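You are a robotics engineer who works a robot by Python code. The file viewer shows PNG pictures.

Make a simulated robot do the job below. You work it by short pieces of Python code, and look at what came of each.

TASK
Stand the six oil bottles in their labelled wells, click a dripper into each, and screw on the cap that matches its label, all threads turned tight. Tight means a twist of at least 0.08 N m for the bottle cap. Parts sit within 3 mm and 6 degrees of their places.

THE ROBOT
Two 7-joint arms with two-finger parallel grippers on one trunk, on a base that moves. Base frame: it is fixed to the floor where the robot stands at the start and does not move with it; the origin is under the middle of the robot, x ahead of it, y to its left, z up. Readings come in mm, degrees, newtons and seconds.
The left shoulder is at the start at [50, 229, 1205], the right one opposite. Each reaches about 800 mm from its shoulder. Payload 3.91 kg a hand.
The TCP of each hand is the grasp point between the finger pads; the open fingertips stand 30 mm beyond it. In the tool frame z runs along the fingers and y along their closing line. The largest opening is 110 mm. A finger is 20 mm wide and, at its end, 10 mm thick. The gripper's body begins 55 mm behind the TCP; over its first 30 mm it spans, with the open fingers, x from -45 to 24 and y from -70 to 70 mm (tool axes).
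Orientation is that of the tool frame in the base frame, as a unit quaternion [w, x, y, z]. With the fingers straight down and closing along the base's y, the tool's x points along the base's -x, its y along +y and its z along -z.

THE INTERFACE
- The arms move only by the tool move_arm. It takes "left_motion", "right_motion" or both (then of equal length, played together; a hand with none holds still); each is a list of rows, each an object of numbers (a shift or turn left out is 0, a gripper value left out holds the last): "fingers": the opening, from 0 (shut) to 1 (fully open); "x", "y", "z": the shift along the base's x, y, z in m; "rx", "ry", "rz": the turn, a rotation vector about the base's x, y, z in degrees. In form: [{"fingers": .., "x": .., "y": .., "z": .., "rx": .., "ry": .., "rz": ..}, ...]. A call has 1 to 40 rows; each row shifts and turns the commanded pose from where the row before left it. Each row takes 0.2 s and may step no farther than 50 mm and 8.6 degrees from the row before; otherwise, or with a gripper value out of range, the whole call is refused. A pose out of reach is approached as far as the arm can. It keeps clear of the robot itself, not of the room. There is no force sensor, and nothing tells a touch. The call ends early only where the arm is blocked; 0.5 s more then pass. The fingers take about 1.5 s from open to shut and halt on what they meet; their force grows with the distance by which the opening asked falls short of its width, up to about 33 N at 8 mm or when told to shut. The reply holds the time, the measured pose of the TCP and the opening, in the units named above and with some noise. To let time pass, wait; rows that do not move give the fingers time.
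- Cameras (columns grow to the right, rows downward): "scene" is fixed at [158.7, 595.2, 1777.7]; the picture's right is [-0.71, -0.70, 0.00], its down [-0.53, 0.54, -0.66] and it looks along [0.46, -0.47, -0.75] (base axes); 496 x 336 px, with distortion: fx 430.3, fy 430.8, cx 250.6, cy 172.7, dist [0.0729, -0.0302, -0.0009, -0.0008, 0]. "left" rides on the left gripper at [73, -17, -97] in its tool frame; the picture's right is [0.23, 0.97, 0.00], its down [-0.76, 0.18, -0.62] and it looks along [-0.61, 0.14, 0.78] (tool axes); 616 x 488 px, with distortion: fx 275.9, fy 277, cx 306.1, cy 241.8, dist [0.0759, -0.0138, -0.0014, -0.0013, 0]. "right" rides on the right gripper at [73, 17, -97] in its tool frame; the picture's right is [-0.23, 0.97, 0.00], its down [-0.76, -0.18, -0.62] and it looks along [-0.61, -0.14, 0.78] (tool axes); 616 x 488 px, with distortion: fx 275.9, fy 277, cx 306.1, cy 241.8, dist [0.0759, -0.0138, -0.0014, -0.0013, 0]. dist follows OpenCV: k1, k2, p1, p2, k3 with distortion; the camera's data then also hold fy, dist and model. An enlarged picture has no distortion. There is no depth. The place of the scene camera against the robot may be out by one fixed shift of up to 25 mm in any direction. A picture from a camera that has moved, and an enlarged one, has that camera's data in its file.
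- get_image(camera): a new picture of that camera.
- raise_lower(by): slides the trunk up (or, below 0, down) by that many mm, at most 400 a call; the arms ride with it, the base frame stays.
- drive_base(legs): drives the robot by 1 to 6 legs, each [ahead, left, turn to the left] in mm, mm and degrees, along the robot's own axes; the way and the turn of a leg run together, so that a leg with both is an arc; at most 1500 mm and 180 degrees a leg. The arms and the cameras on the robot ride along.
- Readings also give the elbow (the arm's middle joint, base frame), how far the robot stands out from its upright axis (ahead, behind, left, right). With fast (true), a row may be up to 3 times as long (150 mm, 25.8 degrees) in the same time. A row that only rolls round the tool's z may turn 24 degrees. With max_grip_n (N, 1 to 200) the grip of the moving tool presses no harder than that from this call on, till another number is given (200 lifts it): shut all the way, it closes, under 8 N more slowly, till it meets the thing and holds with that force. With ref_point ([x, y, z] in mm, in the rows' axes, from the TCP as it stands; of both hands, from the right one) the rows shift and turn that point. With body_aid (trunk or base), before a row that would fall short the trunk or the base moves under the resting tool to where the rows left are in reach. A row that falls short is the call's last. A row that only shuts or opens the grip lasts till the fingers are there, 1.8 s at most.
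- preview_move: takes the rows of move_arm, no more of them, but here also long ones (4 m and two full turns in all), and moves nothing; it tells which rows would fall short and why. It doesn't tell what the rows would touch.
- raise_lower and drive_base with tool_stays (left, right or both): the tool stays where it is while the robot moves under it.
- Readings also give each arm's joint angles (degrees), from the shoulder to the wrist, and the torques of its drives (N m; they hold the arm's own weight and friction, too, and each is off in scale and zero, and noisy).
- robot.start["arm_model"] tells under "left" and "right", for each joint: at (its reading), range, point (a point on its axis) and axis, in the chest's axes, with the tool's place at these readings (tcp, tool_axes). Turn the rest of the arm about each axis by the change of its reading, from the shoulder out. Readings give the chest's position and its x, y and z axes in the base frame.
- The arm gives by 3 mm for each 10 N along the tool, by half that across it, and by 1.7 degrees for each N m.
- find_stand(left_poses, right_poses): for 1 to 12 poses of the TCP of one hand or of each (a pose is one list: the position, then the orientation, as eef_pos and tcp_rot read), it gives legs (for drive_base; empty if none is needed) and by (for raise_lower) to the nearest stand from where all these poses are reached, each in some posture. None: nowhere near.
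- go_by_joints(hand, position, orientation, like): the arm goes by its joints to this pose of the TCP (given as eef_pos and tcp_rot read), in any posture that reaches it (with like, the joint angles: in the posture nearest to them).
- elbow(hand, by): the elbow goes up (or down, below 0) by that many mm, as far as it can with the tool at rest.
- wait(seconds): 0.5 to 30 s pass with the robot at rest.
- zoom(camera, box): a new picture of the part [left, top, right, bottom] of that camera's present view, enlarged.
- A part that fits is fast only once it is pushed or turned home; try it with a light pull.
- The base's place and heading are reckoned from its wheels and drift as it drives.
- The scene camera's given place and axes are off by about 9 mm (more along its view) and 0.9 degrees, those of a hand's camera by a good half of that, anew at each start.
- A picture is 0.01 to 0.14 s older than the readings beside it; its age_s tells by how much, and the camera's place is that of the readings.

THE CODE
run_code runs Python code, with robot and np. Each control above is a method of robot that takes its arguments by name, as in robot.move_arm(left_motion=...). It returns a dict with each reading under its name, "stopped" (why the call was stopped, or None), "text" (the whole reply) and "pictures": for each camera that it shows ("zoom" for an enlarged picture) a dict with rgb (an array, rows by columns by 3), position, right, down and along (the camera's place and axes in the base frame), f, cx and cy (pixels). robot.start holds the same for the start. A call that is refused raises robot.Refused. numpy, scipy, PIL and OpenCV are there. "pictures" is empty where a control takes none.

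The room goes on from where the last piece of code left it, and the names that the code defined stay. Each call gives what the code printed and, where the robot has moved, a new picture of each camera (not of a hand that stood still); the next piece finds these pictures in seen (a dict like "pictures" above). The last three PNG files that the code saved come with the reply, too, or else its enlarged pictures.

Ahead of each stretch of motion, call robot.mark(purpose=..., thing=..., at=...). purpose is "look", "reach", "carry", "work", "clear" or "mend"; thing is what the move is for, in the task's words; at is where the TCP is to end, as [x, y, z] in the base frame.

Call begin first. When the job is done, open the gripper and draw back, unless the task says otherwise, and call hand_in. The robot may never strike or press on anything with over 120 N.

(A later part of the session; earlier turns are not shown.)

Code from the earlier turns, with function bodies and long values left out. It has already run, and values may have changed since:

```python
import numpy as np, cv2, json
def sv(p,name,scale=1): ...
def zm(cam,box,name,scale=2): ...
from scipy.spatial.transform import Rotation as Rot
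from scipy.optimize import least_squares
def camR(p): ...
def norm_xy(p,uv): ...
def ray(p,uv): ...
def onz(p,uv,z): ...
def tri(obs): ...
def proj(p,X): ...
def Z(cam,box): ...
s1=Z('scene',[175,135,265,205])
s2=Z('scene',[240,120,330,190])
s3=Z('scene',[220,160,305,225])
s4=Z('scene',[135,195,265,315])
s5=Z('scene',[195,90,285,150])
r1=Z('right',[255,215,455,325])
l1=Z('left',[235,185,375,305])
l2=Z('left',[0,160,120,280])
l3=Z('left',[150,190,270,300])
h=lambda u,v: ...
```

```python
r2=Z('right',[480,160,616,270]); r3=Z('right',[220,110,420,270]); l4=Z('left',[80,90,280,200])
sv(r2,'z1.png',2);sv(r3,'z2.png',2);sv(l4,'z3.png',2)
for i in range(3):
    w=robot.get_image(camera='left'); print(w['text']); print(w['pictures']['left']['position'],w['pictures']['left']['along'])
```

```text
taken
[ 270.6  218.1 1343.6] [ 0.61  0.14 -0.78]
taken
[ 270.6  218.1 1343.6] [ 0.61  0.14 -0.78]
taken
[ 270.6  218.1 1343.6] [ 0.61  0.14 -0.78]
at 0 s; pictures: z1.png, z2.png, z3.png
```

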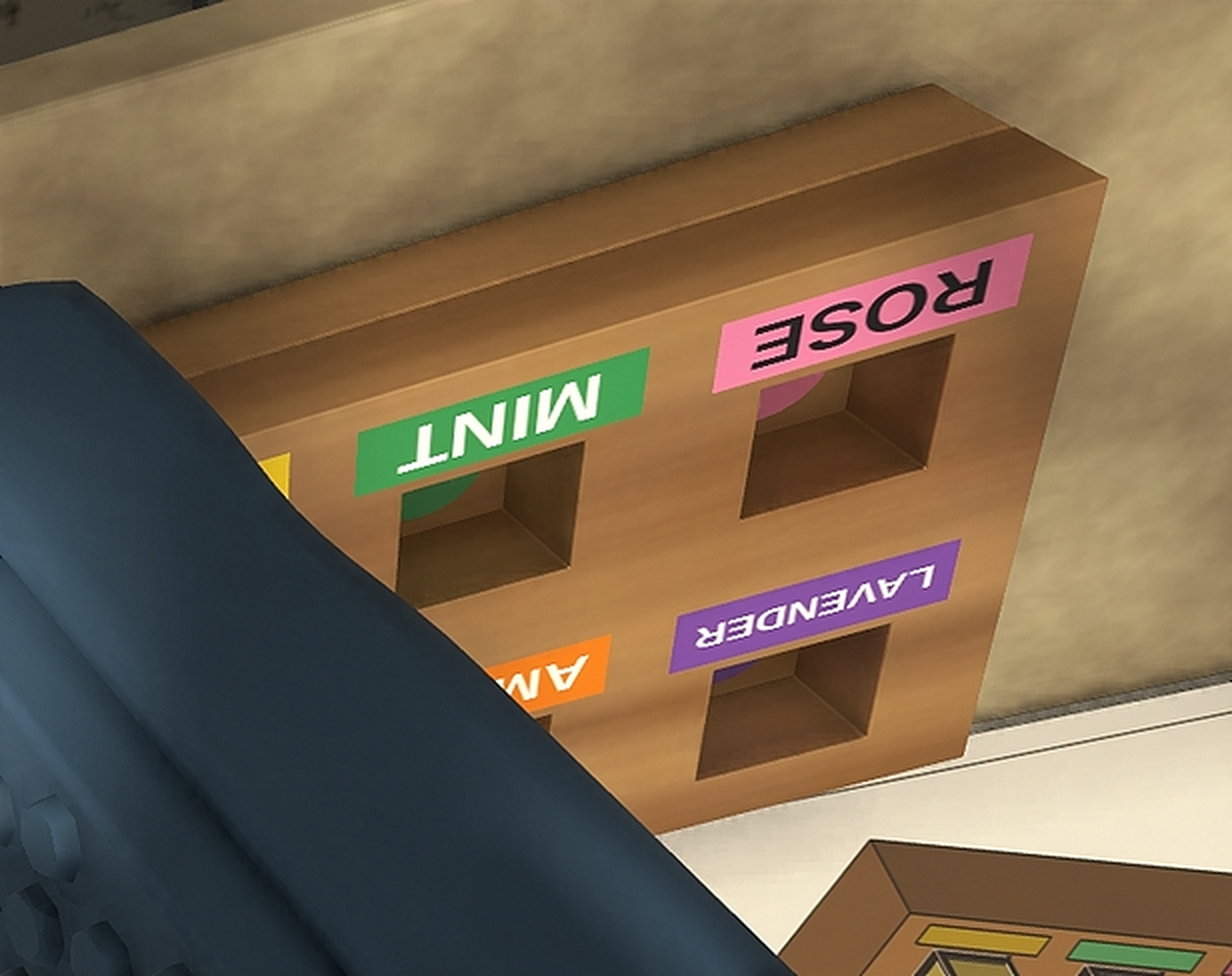

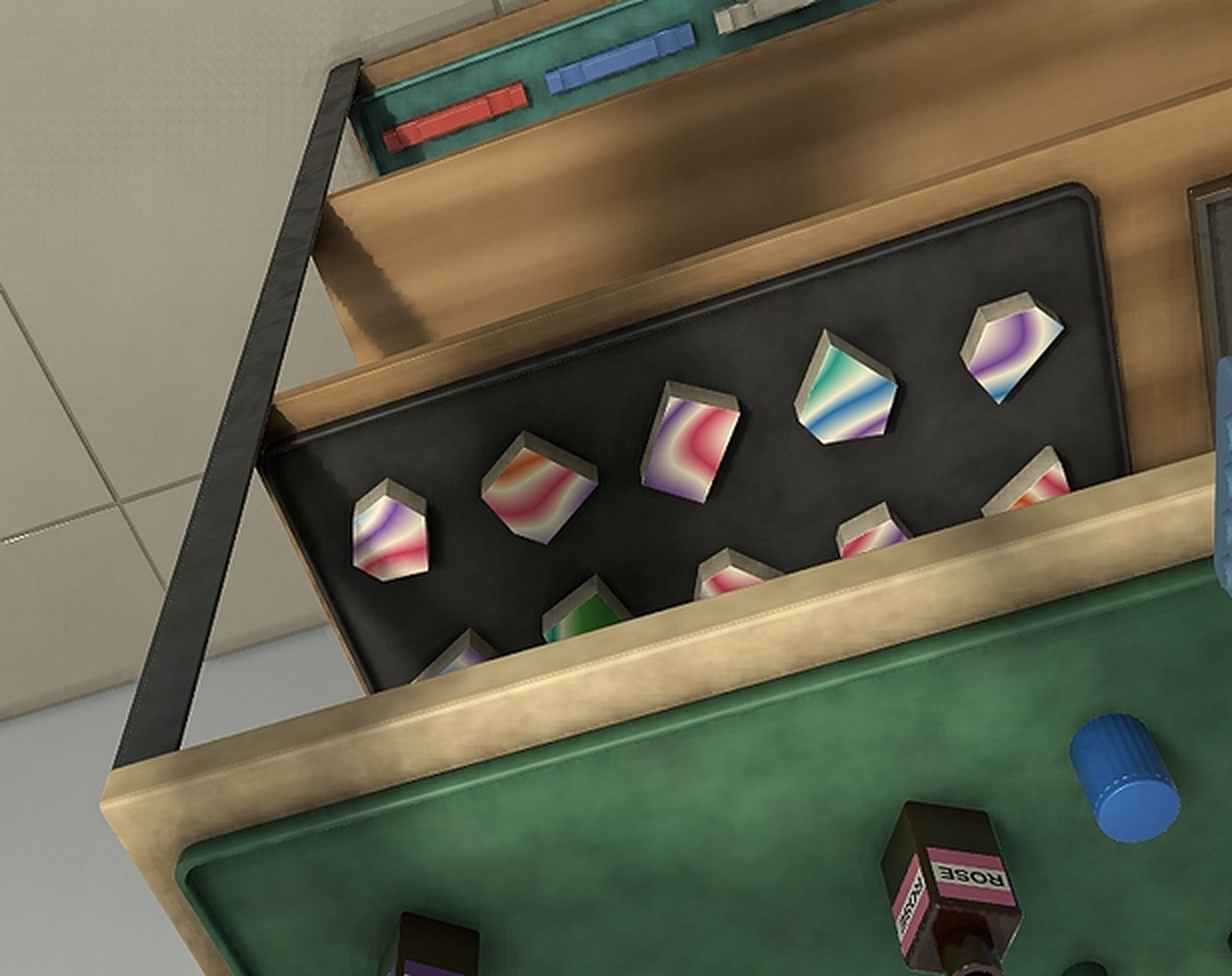

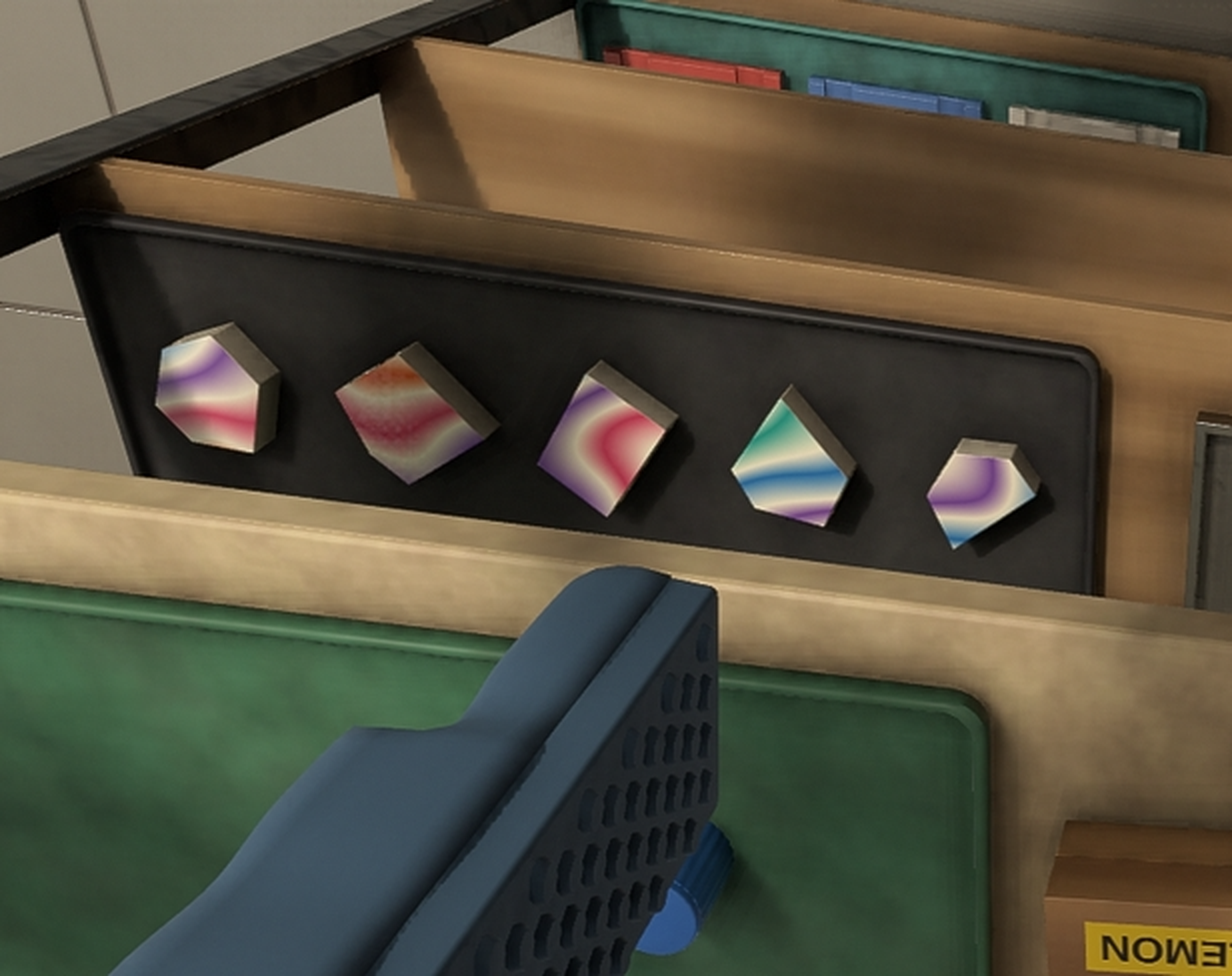

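```python
OBS=[]  # (cam,pic,uv,name,sigma_px)
def ob(cam,p,name,u,v,s=1.0,k=2):
    OBS.append((cam,p,(u/k-0.5+0.5/k,v/k-0.5+0.5/k),name,s))
for n,u,v in [('rFR',180,211),('rFL',1081,269),('rBL',970,729),('rBR',204,692),('rFLb',1053,170),('rFRb',206,116),
  ('lemonFR',274,317),('lemonFL',419,325),('lemonBL',416,438),('lemonBR',277,430),
  ('mintFR',553,335),('mintFL',697,343),('mintBL',684,454),('mintBR',546,446),
  ('roseFR',829,351),('roseFL',971,359),('roseBL',948,469),('roseBR',812,461),
  ('oceanFR',279,562),('oceanFL',412,569),('oceanBL',410,664),('oceanBR',282,657),
  ('amberFR',537,576),('amberFL',668,583),('amberBL',657,676),('amberBR',529,669),
  ('lavFR',790,590),('lavFL',919,597),('lavBL',901,689),('lavBR',776,682)]: ob('left',l1,n,u,v)
for n,u,v in [('rFL',1108,180),('rBL',964,756),('rFLb',933,84),('roseFR',761,389),('roseFL',954,334),('roseBL',926,468),('roseBR',740,519),
  ('mintFR',401,493),('mintFL',585,441),('mintBL',570,567),('lavFR',714,670),('lavFL',890,624),('lavBL',867,736),('lavBR',695,780)]: ob('right',r2,n,u,v)
for n,u,v in [('rFR',778,222),('rFL',474,584),('rBL',198,383),('rBR',517,66),('rFLb',482,625),('lemonFR',701,229),('lemonBL',594,238),('lemonBR',640,190),
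  ('mintBR',547,291),('mintBL',498,343),('mintFR',608,332),('mintFL',559,387),('roseBR',448,401),('roseBL',394,459),('roseFR',510,444),('roseFL',455,503),
  ('oceanBR',511,109),('oceanBL',462,155),('oceanFR',565,146),('oceanFL',519,194),('amberBR',415,205),('amberBL',364,254),('amberFR',473,243),('amberFL',422,295),
  ('lavBR',315,308),('lavBL',259,362),('lavFR',372,348),('lavFL',318,404)]: ob('scene',s4,n,u,v,1.5)
for n,a,b in [('d1',(s3,160,337),(1069,506)),('d2',(s3,310,197),(894,547)),('d3',(s3,453,64),(725,585)),('d4',(s2,369,321),(562,624)),('d5',(s2,489,211),(405,659)),('d6',(s2,602,106),(256,694)),
   ('Brose',(s3,675,153),(766,495)),('Cocean',(s3,582,438),(929,322)),('Cmint',(s2,755,114),(162,650)),('rosefoot',(s3,632,390),(779,320))]:
    ob('scene',a[0],n,a[1],a[2],1.5); ob('right',r1,n,*b)
ob('left',l2,'d6',453,672);ob('left',l2,'Cmint',250,528,2);ob('left',l2,'Blav',197,443);ob('right',r1,'Blav',206,609)
ob('left',l3,'d1',663,597);ob('left',l3,'d2',392,573)
ob('left',l2,'lavf1',401,181);ob('right',r1,'lavf1',189,424);ob('left',l2,'lavf2',548,268);ob('right',r1,'lavf2',266,444)
for n,a,b in [('g1',(999,404),(954,550)),('g2',(705,503),(607,517)),('g3',(545,544),(408,485)),('g4',(884,434),(824,527)),('g5',(429,571),(254,453))]:
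    ob('right',r3,n,*a); ob('left',l4,n,*b)
CAL={'scene':np.zeros(6),'left':np.zeros(6),'right':np.zeros(6)}
def corr(p,c):
    R=camR(p); U,_,Vt=np.linalg.svd(R); R=U@Vt
    return np.array(p['position'],float)+R@c[:3], R@Rot.from_rotvec(np.radians(c[3:6])).as_matrix()
def cp(p,cam):
    o,R=corr(p,CAL[cam]); q=dict(p); q['position']=o;q['right'],q['down'],q['along']=R.T; return q
WN=['lemon','mint','rose','ocean','amber','lav']
def rackpt(n,r):
    # r: cx,cy,z,yaw,pitch_y,pitch_x,w
    for i,w in enumerate(WN):
        if n.startswith(w) and n[len(w):] in('FR','FL','BL','BR',''):
            s=n[len(w):]
            a=(i//3-0.5)*r[5]; b=(i%3-1)*r[4]
            if s: a+=(0.5 if s[0]=='B' else -0.5)*r[6]; b+=(0.5 if s[1]=='L' else -0.5)*r[6]
            c,sn=np.cos(np.radians(r[3])),np.sin(np.radians(r[3]))
            return np.array([r[0]+c*a-sn*b,r[1]+sn*a+c*b,r[2]])
    return None
def BA0():
    r0=np.array([620,300,905,10,66,70,34.])
    names=sorted({o[3] for o in OBS if rackpt(o[3],r0) is None})
    X0=[tri([(o[1],o[2]) for o in OBS if o[3]==n])[0] for n in names]
    NX=[norm_xy(o[1],o[2])[0] for o in OBS]
    cams=['scene','left','right']
    def res(x):
        C={c:x[6*i:6*i+6] for i,c in enumerate(cams)}; r=x[18:25]; P=dict(zip(names,x[25:].reshape(-1,3)))
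        out=[];cache={}
        for o,nx in zip(OBS,NX):
            if id(o[1]) not in cache: cache[id(o[1])]=corr(o[1],C[o[0]])
            t,R=cache[id(o[1])]
            X=P[o[3]] if o[3] in P else rackpt(o[3],r)
            c=(X-t)@R; out+=list((c[:2]/c[2]-nx)*o[1]['f']/o[4])
        out+=list(C['scene']/[13,13,15,.55,.55,.55])+list(C['left']/[2.5,2.5,3,.3,.3,.3])+list(C['right']/[2.5,2.5,3,.3,.3,.3])
        dz=np.array([P['d%d'%i][2] for i in range(1,7)]); out+=list((dz-dz.mean())/0.2)
        out+=[(P[k][2]-r[2])/0.2 for k in('rFR','rFL','rBL','rBR')]+[(P['Brose'][2]-P['Blav'][2])/0.2,(P['Cmint'][2]-P['Cocean'][2])/.2,(P['lavf1'][2]-P['rosefoot'][2])/.3,(P['lavf2'][2]-P['rosefoot'][2])/.3,(P['rFLb'][2]-P['rFRb'][2])/.3]
        out+=list((P['rFLb']-P['rFL'])[:2]/.3)+list((P['rFRb']-P['rFR'])[:2]/.3)
        return np.array(out)
    s=least_squares(res,np.r_[np.zeros(18),r0,np.ravel(X0)],loss='soft_l1')
    x=s.x
    for i,c in enumerate(cams): CAL[c]=x[6*i:6*i+6]; print(c,CAL[c])
    print('rack',x[18:25]); P=dict(zip(names,x[25:].reshape(-1,3)))
    for n in names: print(n,P[n])
    rr=res(x); print('rms',np.sqrt(np.mean(rr**2)),[(OBS[i][0],OBS[i][3],rr[2*i:2*i+2]) for i in range(len(OBS)) if np.abs(rr[2*i:2*i+2]).max()>2])
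    cov=np.linalg.inv(s.jac.T@s.jac); print('sd',np.sqrt(np.diag(cov))[:25])
    return x[18:25],P
RK,P=BA0()
```

```text
scene [ 4.35 -4.08 -1.04  0.73  0.35 -0.21]
left [ 0.11  1.79 -2.39 -0.19  0.3  -0.02]
right [-0.07 -1.79  2.9   0.31 -0.02  0.17]
rack [606.46 295.22 938.05   8.85  61.8   71.84  31.76]
Blav [ 613.44 -158.78  970.16]
Brose [604.27  22.4  970.16]
Cmint [ 669.38 -192.83  933.47]
Cocean [578.48  81.9  933.47]
d1 [678.46 129.61 927.04]
d2 [684.84  70.04 927.05]
d3 [690.65  10.41 927.05]
d4 [697.18 -49.23 927.05]
d5 [ 702.91 -108.83  927.04]
d6 [ 709.28 -168.28  927.07]
g1 [598.41 106.21 613.55]
g2 [616.19 -35.21 615.94]
g3 [ 622.11 -115.5   613.16]
g4 [600.52  52.54 614.61]
g5 [ 622.1  -174.41  614.97]
lavf1 [ 594.97 -163.32  899.32]
lavf2 [ 610.54 -139.3   899.31]
rBL [655.91 401.84 938.03]
rBR [685.96 208.86 938.06]
rFL [514.89 379.59 938.07]
rFLb [514.93 379.53 897.15]
rFR [544.74 187.2  938.04]
rFRb [544.81 187.19 897.19]
rosefoot [596.32  41.63 899.32]
rms 0.3684505506907209 []
sd [6.77 6.39 8.45 0.33 0.32 0.27 2.24 2.53 3.32 0.19 0.2  0.19 2.38 2.47 3.26 0.19 0.18 0.19 6.32 3.6  6.67 0.24 0.86 1.04 0.45]
at 0 s; pictures: none, as the robot has not moved
```

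```python
def oz(p,cam,u,v,z,k=2): return onz(cp(p,cam),(u/k-0.5+0.5/k,v/k-0.5+0.5/k),z)
zb=P['Brose'][2]; zc=P['Cmint'][2]; zm_=P['rosefoot'][2]
P['Bamber']=oz(s1,'scene',205,151,zb);P['Bocean']=oz(s1,'scene',702,75,zb);P['Blemon']=oz(s2,'scene',354,67,zb);P['Bmint']=oz(s5,'scene',377,269,zb)
P['Camber']=oz(s1,'scene',425,269,zc);P['Crose']=oz(s1,'scene',350,402,zc);P['Clemon']=oz(s5,'scene',132,439,zc);P['Clav']=oz(s5,'scene',659,117,zc)
for k in P:
    if k[0] in 'BC': print(k,P[k])
def yaw(a,b): d=b-a; return np.degrees(np.arctan2(d[1],d[0]))%90,np.linalg.norm(d)
print('amber',yaw(oz(s1,'scene',157,332,zm_),oz(s1,'scene',234,373,zm_)),yaw(oz(s1,'scene',234,373,zm_),oz(s1,'scene',295,315,zm_)))
print('ocean',yaw(oz(s1,'scene',638,258,zm_),oz(s1,'scene',720,294,zm_)),yaw(oz(s1,'scene',720,294,zm_),oz(s1,'scene',768,236,zm_)))
print('lemon',yaw(oz(s2,'scene',314,278,zm_),oz(s2,'scene',404,261,zm_)))
print('mint',yaw(oz(s5,'scene',325,503,zm_),oz(s5,'scene',432,508,zm_)))
print('rose',yaw(oz(s3,'scene',632,390,zm_),oz(s3,'scene',732,361,zm_)),yaw(oz(r1,'right',696,313,zm_),oz(r1,'right',779,320,zm_)))
print('lav',yaw(P['lavf1'],P['lavf2']))
print('cap dia',np.linalg.norm(oz(s3,'scene',530,438,zc)-oz(s3,'scene',634,438,zc)),'flange',np.linalg.norm(oz(s3,'scene',278,238,917)-oz(s3,'scene',342,238,917)),'neck',np.linalg.norm(oz(s3,'scene',640,153,zb)-oz(s3,'scene',711,153,zb)),'bore',np.linalg.norm(oz(s3,'scene',654,153,zb)-oz(s3,'scene',697,153,zb)))
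S0=robot.start['pictures']
print('bench corner right front',oz(r3,'right',101,805,897),'edge',oz(r3,'right',1215,490,897))
print('bench left front',oz(S0['left'],'left',575,203,897,1),'back right',oz(s5,'scene',520,46,897))
print('sheet bottom', oz(l1,'left',258,697,897), oz(l1,'left',1232,752,897),oz(s4,'scene',470,112,897),oz(s4,'scene',0,505,897))
for n in WN: print(n,rackpt(n,RK))
# sheet top right corner: along the sheet's side edge plane
b0=oz(s4,'scene',470,112,897); b1=oz(s4,'scene',0,505,897); e=(b1-b0)/np.linalg.norm(b1-b0)
o,d=ray(cp(S0['scene'],'scene'),(137,109)); t=((b0-o)@e)/(d@e); print('sheet top corner',o+t*d)
sv(Z('scene',[280,0,496,336]),'z1.png',2); sv(Z('right',[150,0,350,100]),'z2.png',1)
```

```text
Blav [ 613.44 -158.78  970.16]
Brose [604.27  22.4  970.16]
Cmint [ 669.38 -192.83  933.47]
Cocean [578.48  81.9  933.47]
Bamber [831.21 128.63 970.16]
Bocean [754.51   9.13 970.16]
Blemon [743.96 -90.6  970.16]
Bmint [863.2  -47.26 970.16]
Camber [781.15  94.06 933.47]
Crose [758.45 142.43 933.47]
Clemon [891.2   16.37 933.47]
Clav [ 886.37 -177.33  933.47]
amber (np.float64(10.971852946940317), np.float64(28.66002326737449)) (np.float64(9.837971405376535), np.float64(27.755708297461982))
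ocean (np.float64(14.118834850205928), np.float64(28.413490088720106)) (np.float64(13.778002108988062), np.float64(27.521761036884513))
lemon (np.float64(59.73490961656172), np.float64(28.796673986833973))
mint (np.float64(41.087166352860635), np.float64(28.959927418738353))
rose (np.float64(64.8277020760786), np.float64(27.90182261214569)) (np.float64(70.60865313786593), np.float64(28.419019212008415))
lav (np.float64(57.05335269307701), np.float64(28.634320539095558))
cap dia 25.400005051382 flange 16.552484306421714 neck 17.5579371535566 bore 10.633680209659083
bench corner right front [ 527.21 -250.29  897.  ] edge [491.96 115.45 897.  ]
bench left front [425.63 755.02 897.  ] back right [ 970.36 -204.98  897.  ]
sheet bottom [726.54 222.81 897.  ] [685.75 495.97 897.  ] [705.85 222.73 897.  ] [691.27 482.27 897.  ]
lemon [580.47 228.63 938.05]
mint [570.96 289.7  938.05]
rose [561.46 350.76 938.05]
ocean [651.46 239.68 938.05]
amber [641.95 300.75 938.05]
lav [632.45 361.81 938.05]
sheet top corner [ 859.04  231.33 1155.48]
at 0 s; pictures: z1.png, z2.png
```

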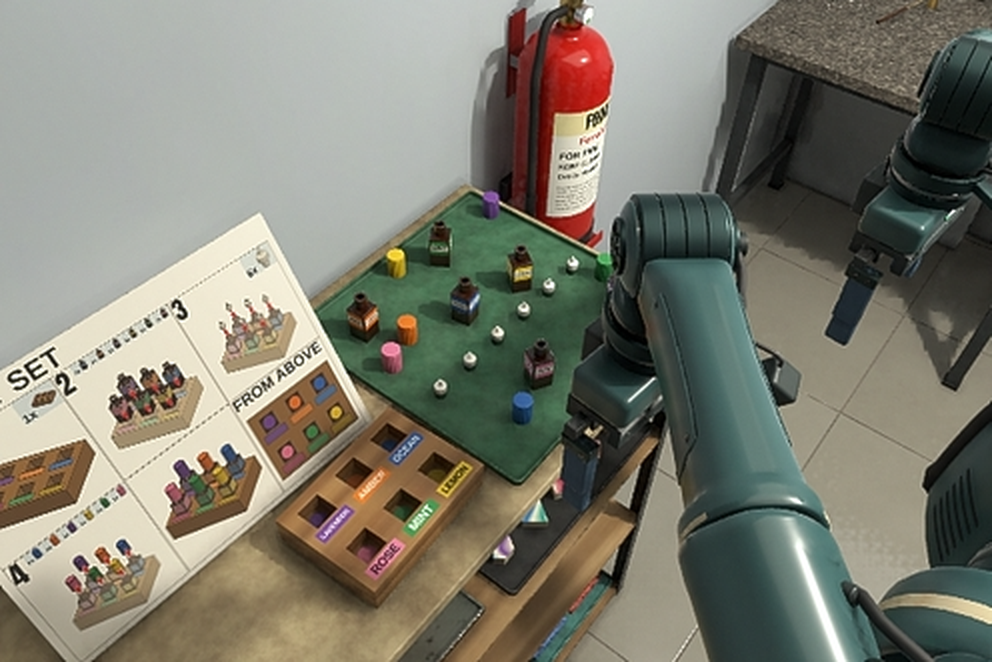

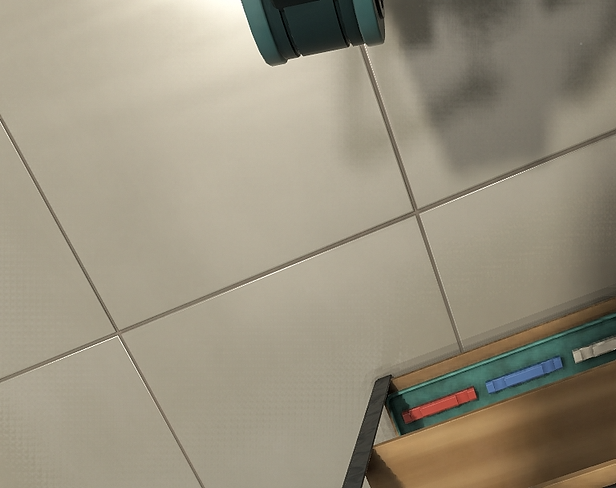

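```python
AM=robot.start['arm_model']
def fk(hand,q,full=False):
    m=AM[hand]; T=np.eye(4); pts=[];axs=[]
    for i in range(7):
        a=np.array(m['axis'][i]);a=a/np.linalg.norm(a);p=np.array(m['point'][i])
        pts.append(T[:3,:3]@p+T[:3,3]);axs.append(T[:3,:3]@a)
        R=Rot.from_rotvec(a*np.radians(q[i]-m['at'][i])).as_matrix()
        M=np.eye(4);M[:3,:3]=R;M[:3,3]=p-R@p;T=T@M
    pos=T[:3,:3]@np.array(m['tcp'])+T[:3,3]; R=T[:3,:3]@np.array(m['tool_axes']).T
    return (pos,R,np.array(pts),np.array(axs)) if full else (pos,R)
for hnd in ('left','right'):
    q=np.array(AM[hnd]['at']); 
    for e in (2,10,20,30,45):
        q2=q.copy();q2[3]=e; _,_,pts,_=fk(hnd,q2,True); print(hnd,e,np.linalg.norm(pts[5]-pts[1]))
pw=Z('right',[200,0,300,50]); sv(pw,'z1.png',1)
for z in (0,50,100,150): print(z,onz(cp(S0['right'],'right'),(237,13),z),onz(cp(S0['right'],'right'),(274,6),z),onz(cp(S0['right'],'right'),(300,0),z),onz(cp(S0['left'],'left'),(300,0),z),onz(cp(S0['left'],'left'),(100,0),z))
def quat(yaw):
    R=Rot.from_euler('z',yaw,degrees=True)*Rot.from_quat([0,1,0,0]); x,y,z,w=R.as_quat(); return [w,x,y,z]
poses=[[886,-177,940]+quat(0),[891,16,940]+quat(0),[831,128,965]+quat(0),[632,362,1010]+quat(0),[561,351,1010]+quat(0),[613,-159,965]+quat(0),[632,362,1080]+quat(0)]
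print(robot.find_stand(right_poses=poses)['text'])
print(robot.find_stand(left_poses=poses)['text'])
sv(Z('scene',[250,0,340,130]),'z2.png',2); sv(Z('right',[215,275,300,340]),'z3.png',1)
```

```text
left 2 610.5206741913296
left 10 611.0833188417316
left 20 607.6022131010805
left 30 599.4981608984849
left 45 578.8186107529953
right 2 610.6332472886975
right 10 611.1910760971575
right 20 607.7032168380136
right 30 599.5916442012448
right 45 578.8995023952745
0 [ 152.7 -269.9    0. ] [ 164.41 -131.73    0.  ] [170.5  -35.88   0.  ] [251.95 197.83   0.  ] [ 428.97 -483.62    0.  ]
50 [ 154.84 -260.94   50.  ] [ 166.11 -127.87   50.  ] [171.98 -35.56  50.  ] [252.64 198.59  50.  ] [ 423.09 -457.56   50.  ]
100 [ 156.98 -251.97  100.  ] [ 167.82 -124.01  100.  ] [173.46 -35.25 100.  ] [253.33 199.35 100.  ] [ 417.2  -431.51  100.  ]
150 [ 159.12 -243.    150.  ] [ 169.53 -120.15  150.  ] [174.94 -34.93 150.  ] [254.01 200.1  150.  ] [ 411.32 -405.45  150.  ]
legs: [[150.0, 75.0, 0.0], [0.0, 0.0, 60.0]]
by: 0.0
legs: [[150.0, -75.0, 0.0], [0.0, 0.0, -60.0]]
by: 0.0
at 0 s; pictures: scene, z1.png, z2.png, z3.png
```

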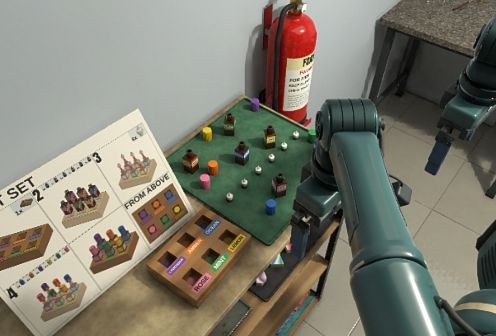

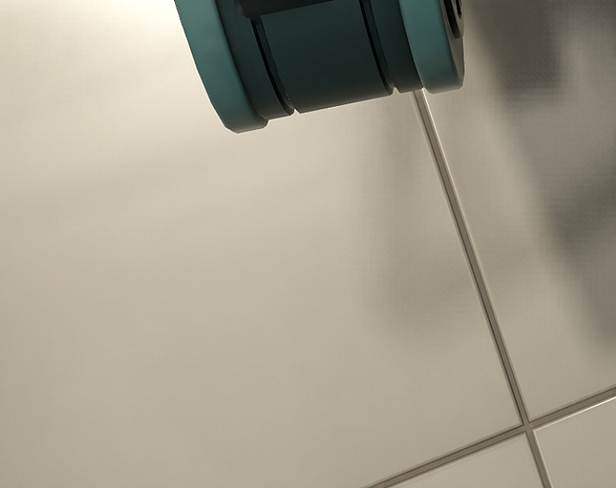

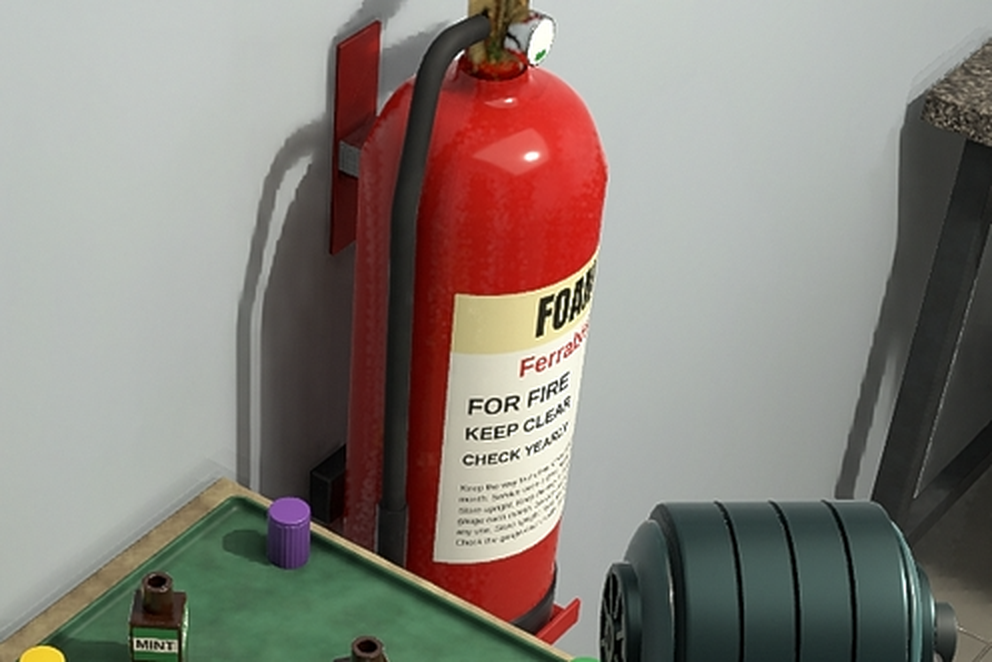

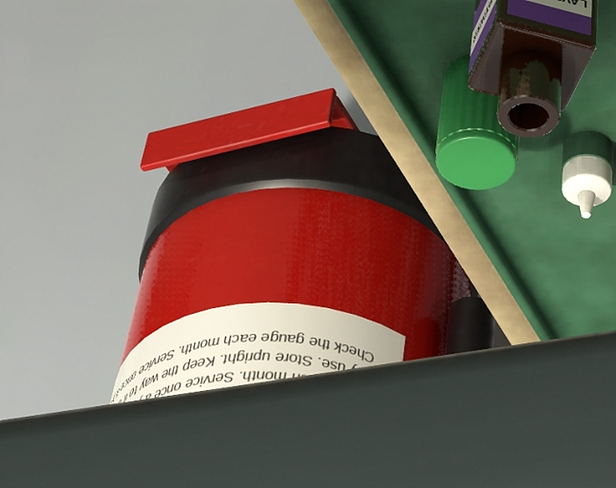

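```python
ez=Z('scene',[250,0,340,130]); er=Z('right',[215,275,300,340])
def vplane(p,cam,uv):
    o,d=ray(cp(p,cam),uv); n=np.array([-d[1],d[0]]);n/=np.linalg.norm(n); return n,n@o[:2]
L=[vplane(ez,'scene',(351/2,300/2)),vplane(ez,'scene',(590/2,300/2)),vplane(er,'right',(125,340)),vplane(er,'right',(470,330))]
for sg in ([-1,1,1,-1],[1,-1,-1,1],[-1,1,-1,1],[1,-1,1,-1]):
    A=np.array([[n[0],n[1],s] for (n,c),s in zip(L,sg)]);b=np.array([c for n,c in L]); x,r,_,_=np.linalg.lstsq(A,b,rcond=None); print(sg,x,r)
n1,c1=vplane(ez,'scene',(396/2,400/2)); n2,c2=vplane(er,'right',(473,320)); print('hose',np.linalg.solve([n1,n2],[c1,c2]))
print('top edge on floor',[onz(cp(S0['right'],'right'),(u,0),50)[:2] for u in (0,100,200,300,400,500,600)])
print('top edge on floor',[onz(cp(S0['left'],'left'),(u,0),50)[:2] for u in (0,100,200,300,400,500,600)])
print('left wall foot',[onz(cp(S0['left'],'left'),uv,0)[:2] for uv in ((425,95),(460,0))])
def Rdown(yaw): return (Rot.from_euler('z',yaw,degrees=True)*Rot.from_quat([0,1,0,0])).as_matrix()
def ik(hand,pos,R,q0,w=1e-3):
    rg=np.array(AM[hand]['range'])
    def f(q):
        p,Rm=fk(hand,q); return np.r_[(p-pos),np.degrees(Rot.from_matrix(Rm@R.T).as_rotvec())*3,w*(q-q0)]
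    s=least_squares(f,np.clip(q0,rg[:,0]+1,rg[:,1]-1),bounds=(rg[:,0],rg[:,1])); return s.x,np.linalg.norm(s.fun[:6])
def inchest(X,yaw,st):
    bx,by,hd,cz=st; Rz=Rot.from_euler('z',hd,degrees=True).as_matrix()
    return Rz.T@(np.array(X,float)-[bx,by,cz]),Rz.T@Rdown(yaw)
tests={'lavcap':[886,-177,945],'lemcap':[891,16,945],'amberB':[831,128,965],'lavwell':[632,362,1010],'rosewell':[561,351,1010],'lemwell':[580,228,1010],'lavB':[613,-159,965],'bluecap':[578,82,945],'d6':[709,-168,945],'up':[632,362,1090]}
for st in [(240,170,6,1205),(210,150,20,1205),(200,140,30,1205)]:
    print(st)
    for k,X in tests.items():
        p,R=inchest(X,0,st); q,e=ik('right',p,R,np.array(AM['right']['at'])); _,_,pts,_=fk('right',q,True); print(' ',k,q.round(0),round(e,1),pts[3].round(0))
```

```text
[-1, 1, 1, -1] [ 897.93 -349.25  -73.48] [0.09]
[1, -1, -1, 1] [ 897.93 -349.25   73.48] [0.09]
[-1, 1, -1, 1] [ 822.35 -289.57   -1.8 ] [19420.49]
[1, -1, 1, -1] [ 822.35 -289.57    1.8 ] [19420.49]
hose [ 881.01 -264.45]
top edge on floor [array([  -32.49, -1024.63]), array([  30.74, -702.22]), array([  97.73, -371.79]), array([171.98, -35.56]), array([253.97, 300.37]), array([340.94, 630.23]), array([428.71, 952.74])]
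top edge on floor [array([ 509.97, -772.39]), array([ 423.09, -457.56]), array([ 335.94, -133.77]), array([252.64, 198.59]), array([176.3 , 534.36]), array([107.04, 867.23]), array([  41.7 , 1194.19])]
left wall foot [array([421.12, 786.02]), array([128.78, 754.66])]
(240, 170, 6, 1205)
  lavcap [  83.   37.  -91.   39.  -90.   82. -172.] 1.3 [ 307. -401.  -32.]
  lemcap [  84.   19.  -92.   41.  -91.   83. -152.] 0.0 [ 347. -313.  -33.]
  amberB [  86.   16.  -92.   59.  -92.   85. -131.] 0.0 [ 353. -295.  -24.]
  lavwell [ 91. -12. -92.  70. -88.  88. -92.] 0.0 [ 349. -144.    5.]
  rosewell [ 91. -10. -92.  86. -89.  88. -78.] 0.0 [ 351. -154.    6.]
  lemwell [ 88.  13. -89. 109. -92.  91. -78.] 0.0 [ 357. -278.  -11.]
  lavB [  81.   86.  -91.  124.  -96.   82. -135.] 0.0 [  93. -537.   -7.]
  bluecap [  78.   42.  -93.  128. -103.   87.  -88.] 0.0 [ 289. -421.  -51.]
  d6 [  79.   72.  -90.  101.  -95.   81. -144.] 0.0 [ 165. -517.  -22.]
  up [ 99. -13. -86.  68. -82.  95. -93.] 0.0 [ 344. -142.   48.]
(210, 150, 20, 1205)
  lavcap [  81.   57.  -88.   50.  -90.   82. -168.] 0.0 [ 231. -480.  -29.]
  lemcap [  83.   39.  -90.   53.  -92.   83. -146.] 0.0 [ 300. -410.  -32.]
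  amberB [  85.   34.  -90.   68.  -93.   86. -126.] 0.0 [ 318. -385.  -26.]
  lavwell [ 90.   3. -91.  76. -90.  89. -87.] 0.0 [ 361. -226.   -1.]
  rosewell [ 90.   4. -90.  90. -90.  90. -73.] 0.0 [ 361. -229.   -3.]
  lemwell [ 86.  27. -87. 113. -93.  93. -74.] 0.0 [ 335. -351.  -18.]
  lavB [  84.  103.  -95.  128.  -96.   80. -135.] 0.0 [  -3. -535.    4.]
  bluecap [  76.   56.  -91.  132. -104.   86.  -84.] 0.0 [ 233. -476.  -45.]
  d6 [  80.   89.  -93.  106.  -94.   78. -142.] 0.0 [  75. -539.   -5.]
  up [ 97.   2. -86.  74. -84.  96. -88.] 0.0 [ 358. -222.   40.]
(200, 140, 30, 1205)
  lavcap [  78.   73.  -88.   58.  -88.   80. -165.] 0.0 [ 155. -521.  -21.]
  lemcap [  81.   56.  -88.   63.  -92.   82. -142.] 0.0 [ 239. -474.  -30.]
  amberB [  83.   49.  -88.   77.  -94.   86. -122.] 0.0 [ 267. -449.  -26.]
  lavwell [ 89.  16. -89.  84. -91.  90. -82.] 0.0 [ 354. -294.   -6.]
  rosewell [ 88.  15. -89.  97. -92.  91. -68.] 0.0 [ 354. -291.   -9.]
  lemwell [ 85.  38. -85. 119. -93.  93. -69.] 0.0 [ 304. -406.  -22.]
  lavB [  86.  119.  -99.  131.  -97.   80. -138.] 0.0 [ -84. -509.    6.]
  bluecap [  76.   69.  -91.  138. -105.   84.  -81.] 0.0 [ 176. -511.  -33.]
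  d6 [  83.  104.  -97.  110.  -93.   76. -143.] 0.0 [  -4. -535.    4.]
  up [ 96.  15. -85.  82. -85.  98. -83.] 0.0 [ 353. -290.   33.]
at 0 s; pictures: 037_zoom.png, 038_zoom.png
```

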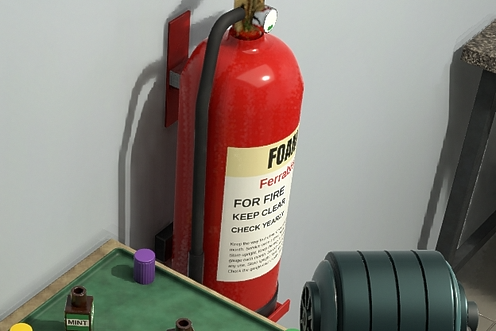

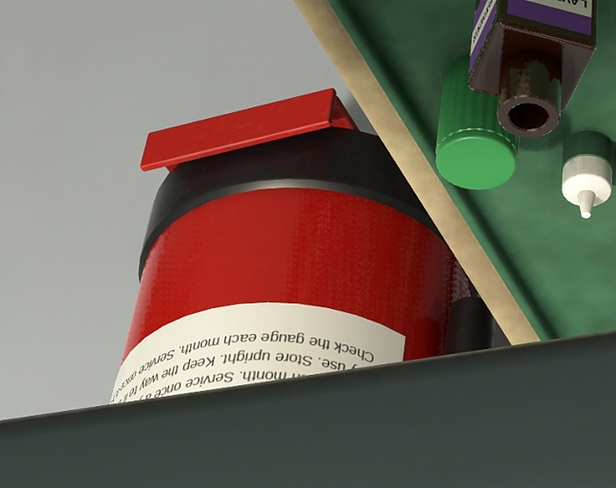

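```python
def arc(dx,dy,th):
    t=np.radians(th); M=np.array([[np.sin(t),-(1-np.cos(t))],[1-np.cos(t),np.sin(t)]])/t
    a=np.linalg.solve(M,[dx,dy]); return [float(a[0]),float(a[1]),float(th)]
leg=arc(205,150,25); print(leg)
robot.mark(purpose='reach',thing='oil bottles',at=[481,230,1257])
r=robot.drive_base(legs=[leg]); print(r['text']); print(r['pictures'].keys())
```

```text
[234.46213062808076, 102.88852851753828, 25.0]
time_s: 6.2
left_eef_pos: [415.7, 482.3, 1247.5]
left_tcp_rot: [0.0, -0.197, 0.98, 0.0]
left_opening: 110.0
left_joint angles: [-13.1, 136.3, 40.2, 112.1, -41.4, 88.7, -136.1]
left_joint torques: [7.13, 4.1, 3.93, -4.25, 0.0, 0.01, 0.03]
left_elbow: [132.8, 580.9, 1428.1]
right_eef_pos: [470.5, 200.8, 1257.8]
right_tcp_rot: [0.0, -0.198, 0.98, 0.0]
right_opening: 110.0
right_joint angles: [111.0, 19.3, -62.6, 109.6, -57.2, 112.9, -77.9]
right_joint torques: [9.81, 0.55, 6.26, -1.96, 0.0, -0.05, 0.0]
right_elbow: [613.1, -35.3, 1322.0]
trunk travel left (down, up): [-425.0, 78.0]
robot x, y, heading: [185.7, 133.4, 22.7]
stands out: [392.0, 295.0, 508.0, 379.0]
chest position: [191.2, 132.3, 1205.8]
chest axes: [[0.9222, 0.3868, 0.0], [-0.3868, 0.9222, 0.0], [0.0, 0.0, 1.0]]
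stopped in leg 1: the robot was blocked (the scanner: something stands in the base's way); the commanded pose is now the measured one
dict_keys([])
at 6 s; pictures: scene, right, left
```

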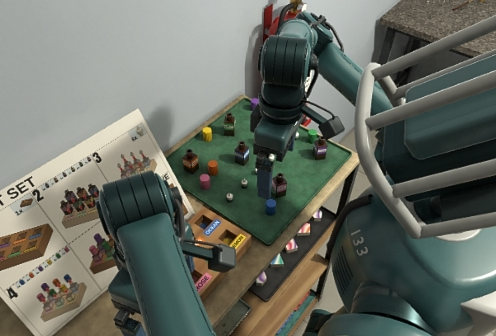

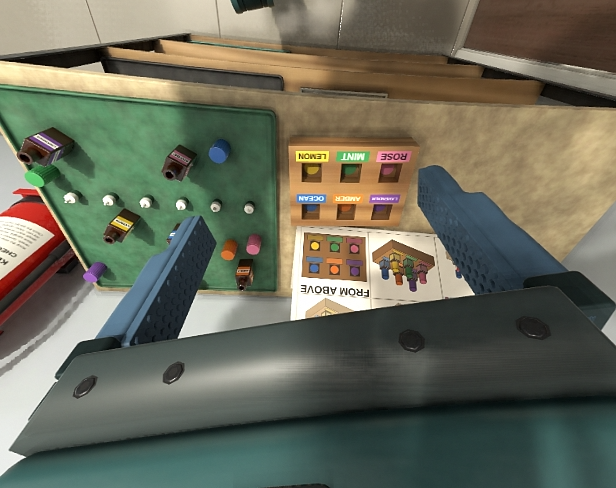

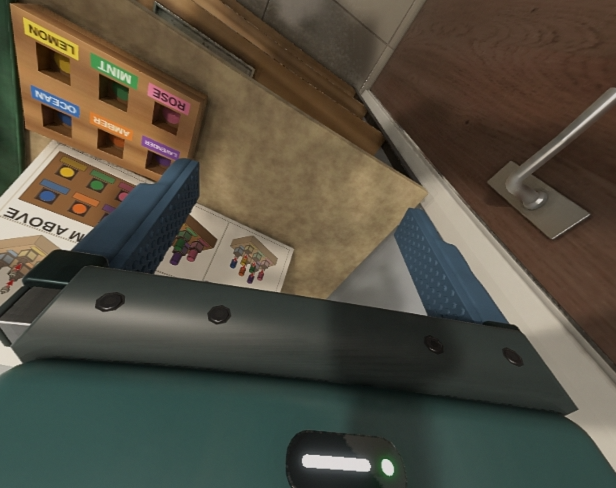

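```python
def q2R(q): return Rot.from_quat([q[1],q[2],q[3],q[0]]).as_matrix()
for rr,pp in ((robot.start,S0),(r,seen)):
  for hnd in('left','right'):
    Rt=q2R(rr[hnd+'_tcp_rot']); print(hnd,Rt.T@(pp[hnd]['position']-np.array(rr[hnd+'_eef_pos'])),(Rt.T@camR(pp[hnd])).T.round(4).ravel())
    p,R=fk(hnd,rr[hnd+'_joint angles']); A=np.array(rr['chest axes']); print('  fk',A.T@p+rr['chest position'],A@p+rr['chest position'],rr[hnd+'_eef_pos'])
ST=(191.2,132.3,22.75,1205.8)
for k,X in tests.items():
    p,R=inchest(X,0,ST); q,e=ik('right',p,R,np.array(AM['right']['at'])); _,_,pts,_=fk('right',q,True); print(' ',k,q.round(0),round(e,1),pts[3].round(0))
for uv in((535,197),(515,187),(612,92)):
    o,d=ray(cp(seen['left'],'left'),uv); print([ (o+d*(y-o[1])/d[1]).round(0) for y in (780,720)])
for X in ([380,560,1060],[380,560,1250],[310,520,1157],[360,540,1100],[360,540,1290],[300,500,1197]): print(X,proj(cp(seen['scene'],'scene'),X))
V1={k:seen[k] for k in seen}
a1=Z('right',[280,130,425,235]);a2=Z('right',[150,130,280,300]);a3=Z('right',[10,120,170,290])
sv(a1,'z1.png',2);sv(a2,'z2.png',2);sv(a3,'z3.png',2)
print(a1['position'],seen['right']['position'])
```

```text
left [ 72.8 -16.9 -97.1] [ 0.23  0.97 -0.   -0.76  0.18 -0.62 -0.61  0.14  0.78]
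  fk [ 343.53  236.62 1246.77] [ 343.53  236.62 1246.77] [343.4, 235.0, 1246.5]
right [ 73.8   17.   -99.01] [-0.23  0.97  0.   -0.76 -0.18 -0.62 -0.6  -0.14  0.78]
  fk [ 284.6   -44.07 1257.7 ] [ 284.6   -44.07 1257.7 ] [284.2, -44.0, 1256.7]
left [ 72.94 -17.8  -95.1 ] [ 0.23  0.97  0.   -0.76  0.18 -0.62 -0.61  0.14  0.78]
  fk [ 416.87  482.47 1247.47] [ 599.15  216.71 1247.47] [415.7, 482.3, 1247.5]
right [ 74.13  18.75 -98.  ] [-0.23  0.97 -0.   -0.76 -0.18 -0.62 -0.61 -0.14  0.78]
  fk [ 471.09  200.82 1258.4 ] [ 436.23  -19.35 1258.4 ] [470.5, 200.8, 1257.8]
  lavcap [  80.   57.  -88.   46.  -90.   82. -168.] 0.0 [ 233. -478.  -30.]
  lemcap [  83.   38.  -90.   47.  -91.   83. -148.] 0.0 [ 303. -406.  -33.]
  amberB [  85.   33.  -90.   63.  -93.   85. -128.] 0.0 [ 319. -382.  -25.]
  lavwell [ 90.   3. -91.  71. -90.  89. -90.] 0.0 [ 361. -227.   -1.]
  rosewell [ 89.   5. -90.  86. -90.  89. -76.] 0.0 [ 361. -235.   -3.]
  lemwell [ 86.  28. -87. 110. -93.  92. -75.] 0.0 [ 333. -356.  -17.]
  lavB [  84.  103.  -95.  127.  -96.   80. -133.] 0.0 [  -1. -536.    4.]
  bluecap [  77.   57.  -91.  129. -103.   86.  -84.] 0.0 [ 233. -477.  -44.]
  d6 [  80.   89.  -93.  105.  -93.   78. -141.] 0.0 [  74. -539.   -5.]
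  up [ 97.   3. -86.  69. -85.  96. -91.] 0.0 [ 358. -224.   40.]
[array([ 332.,  780., 1029.]), array([ 336.,  720., 1084.])]
[array([336., 780., 995.]), array([ 340.,  720., 1056.])]
[array([207., 780., 963.]), array([ 233.,  720., 1030.])]
[380, 560, 1060] [[155.1  405.73]]
[380, 560, 1250] [[130.38 360.98]]
[310, 520, 1157] [[201.48 402.46]]
[360, 540, 1100] [[170.79 397.58]]
[360, 540, 1290] [[149.15 347.86]]
[300, 500, 1197] [[216.56 386.74]]
[ 394.9  189.3 1355.8] [ 394.9  189.3 1355.8]
at 6 s; pictures: z1.png, z2.png, z3.png
```

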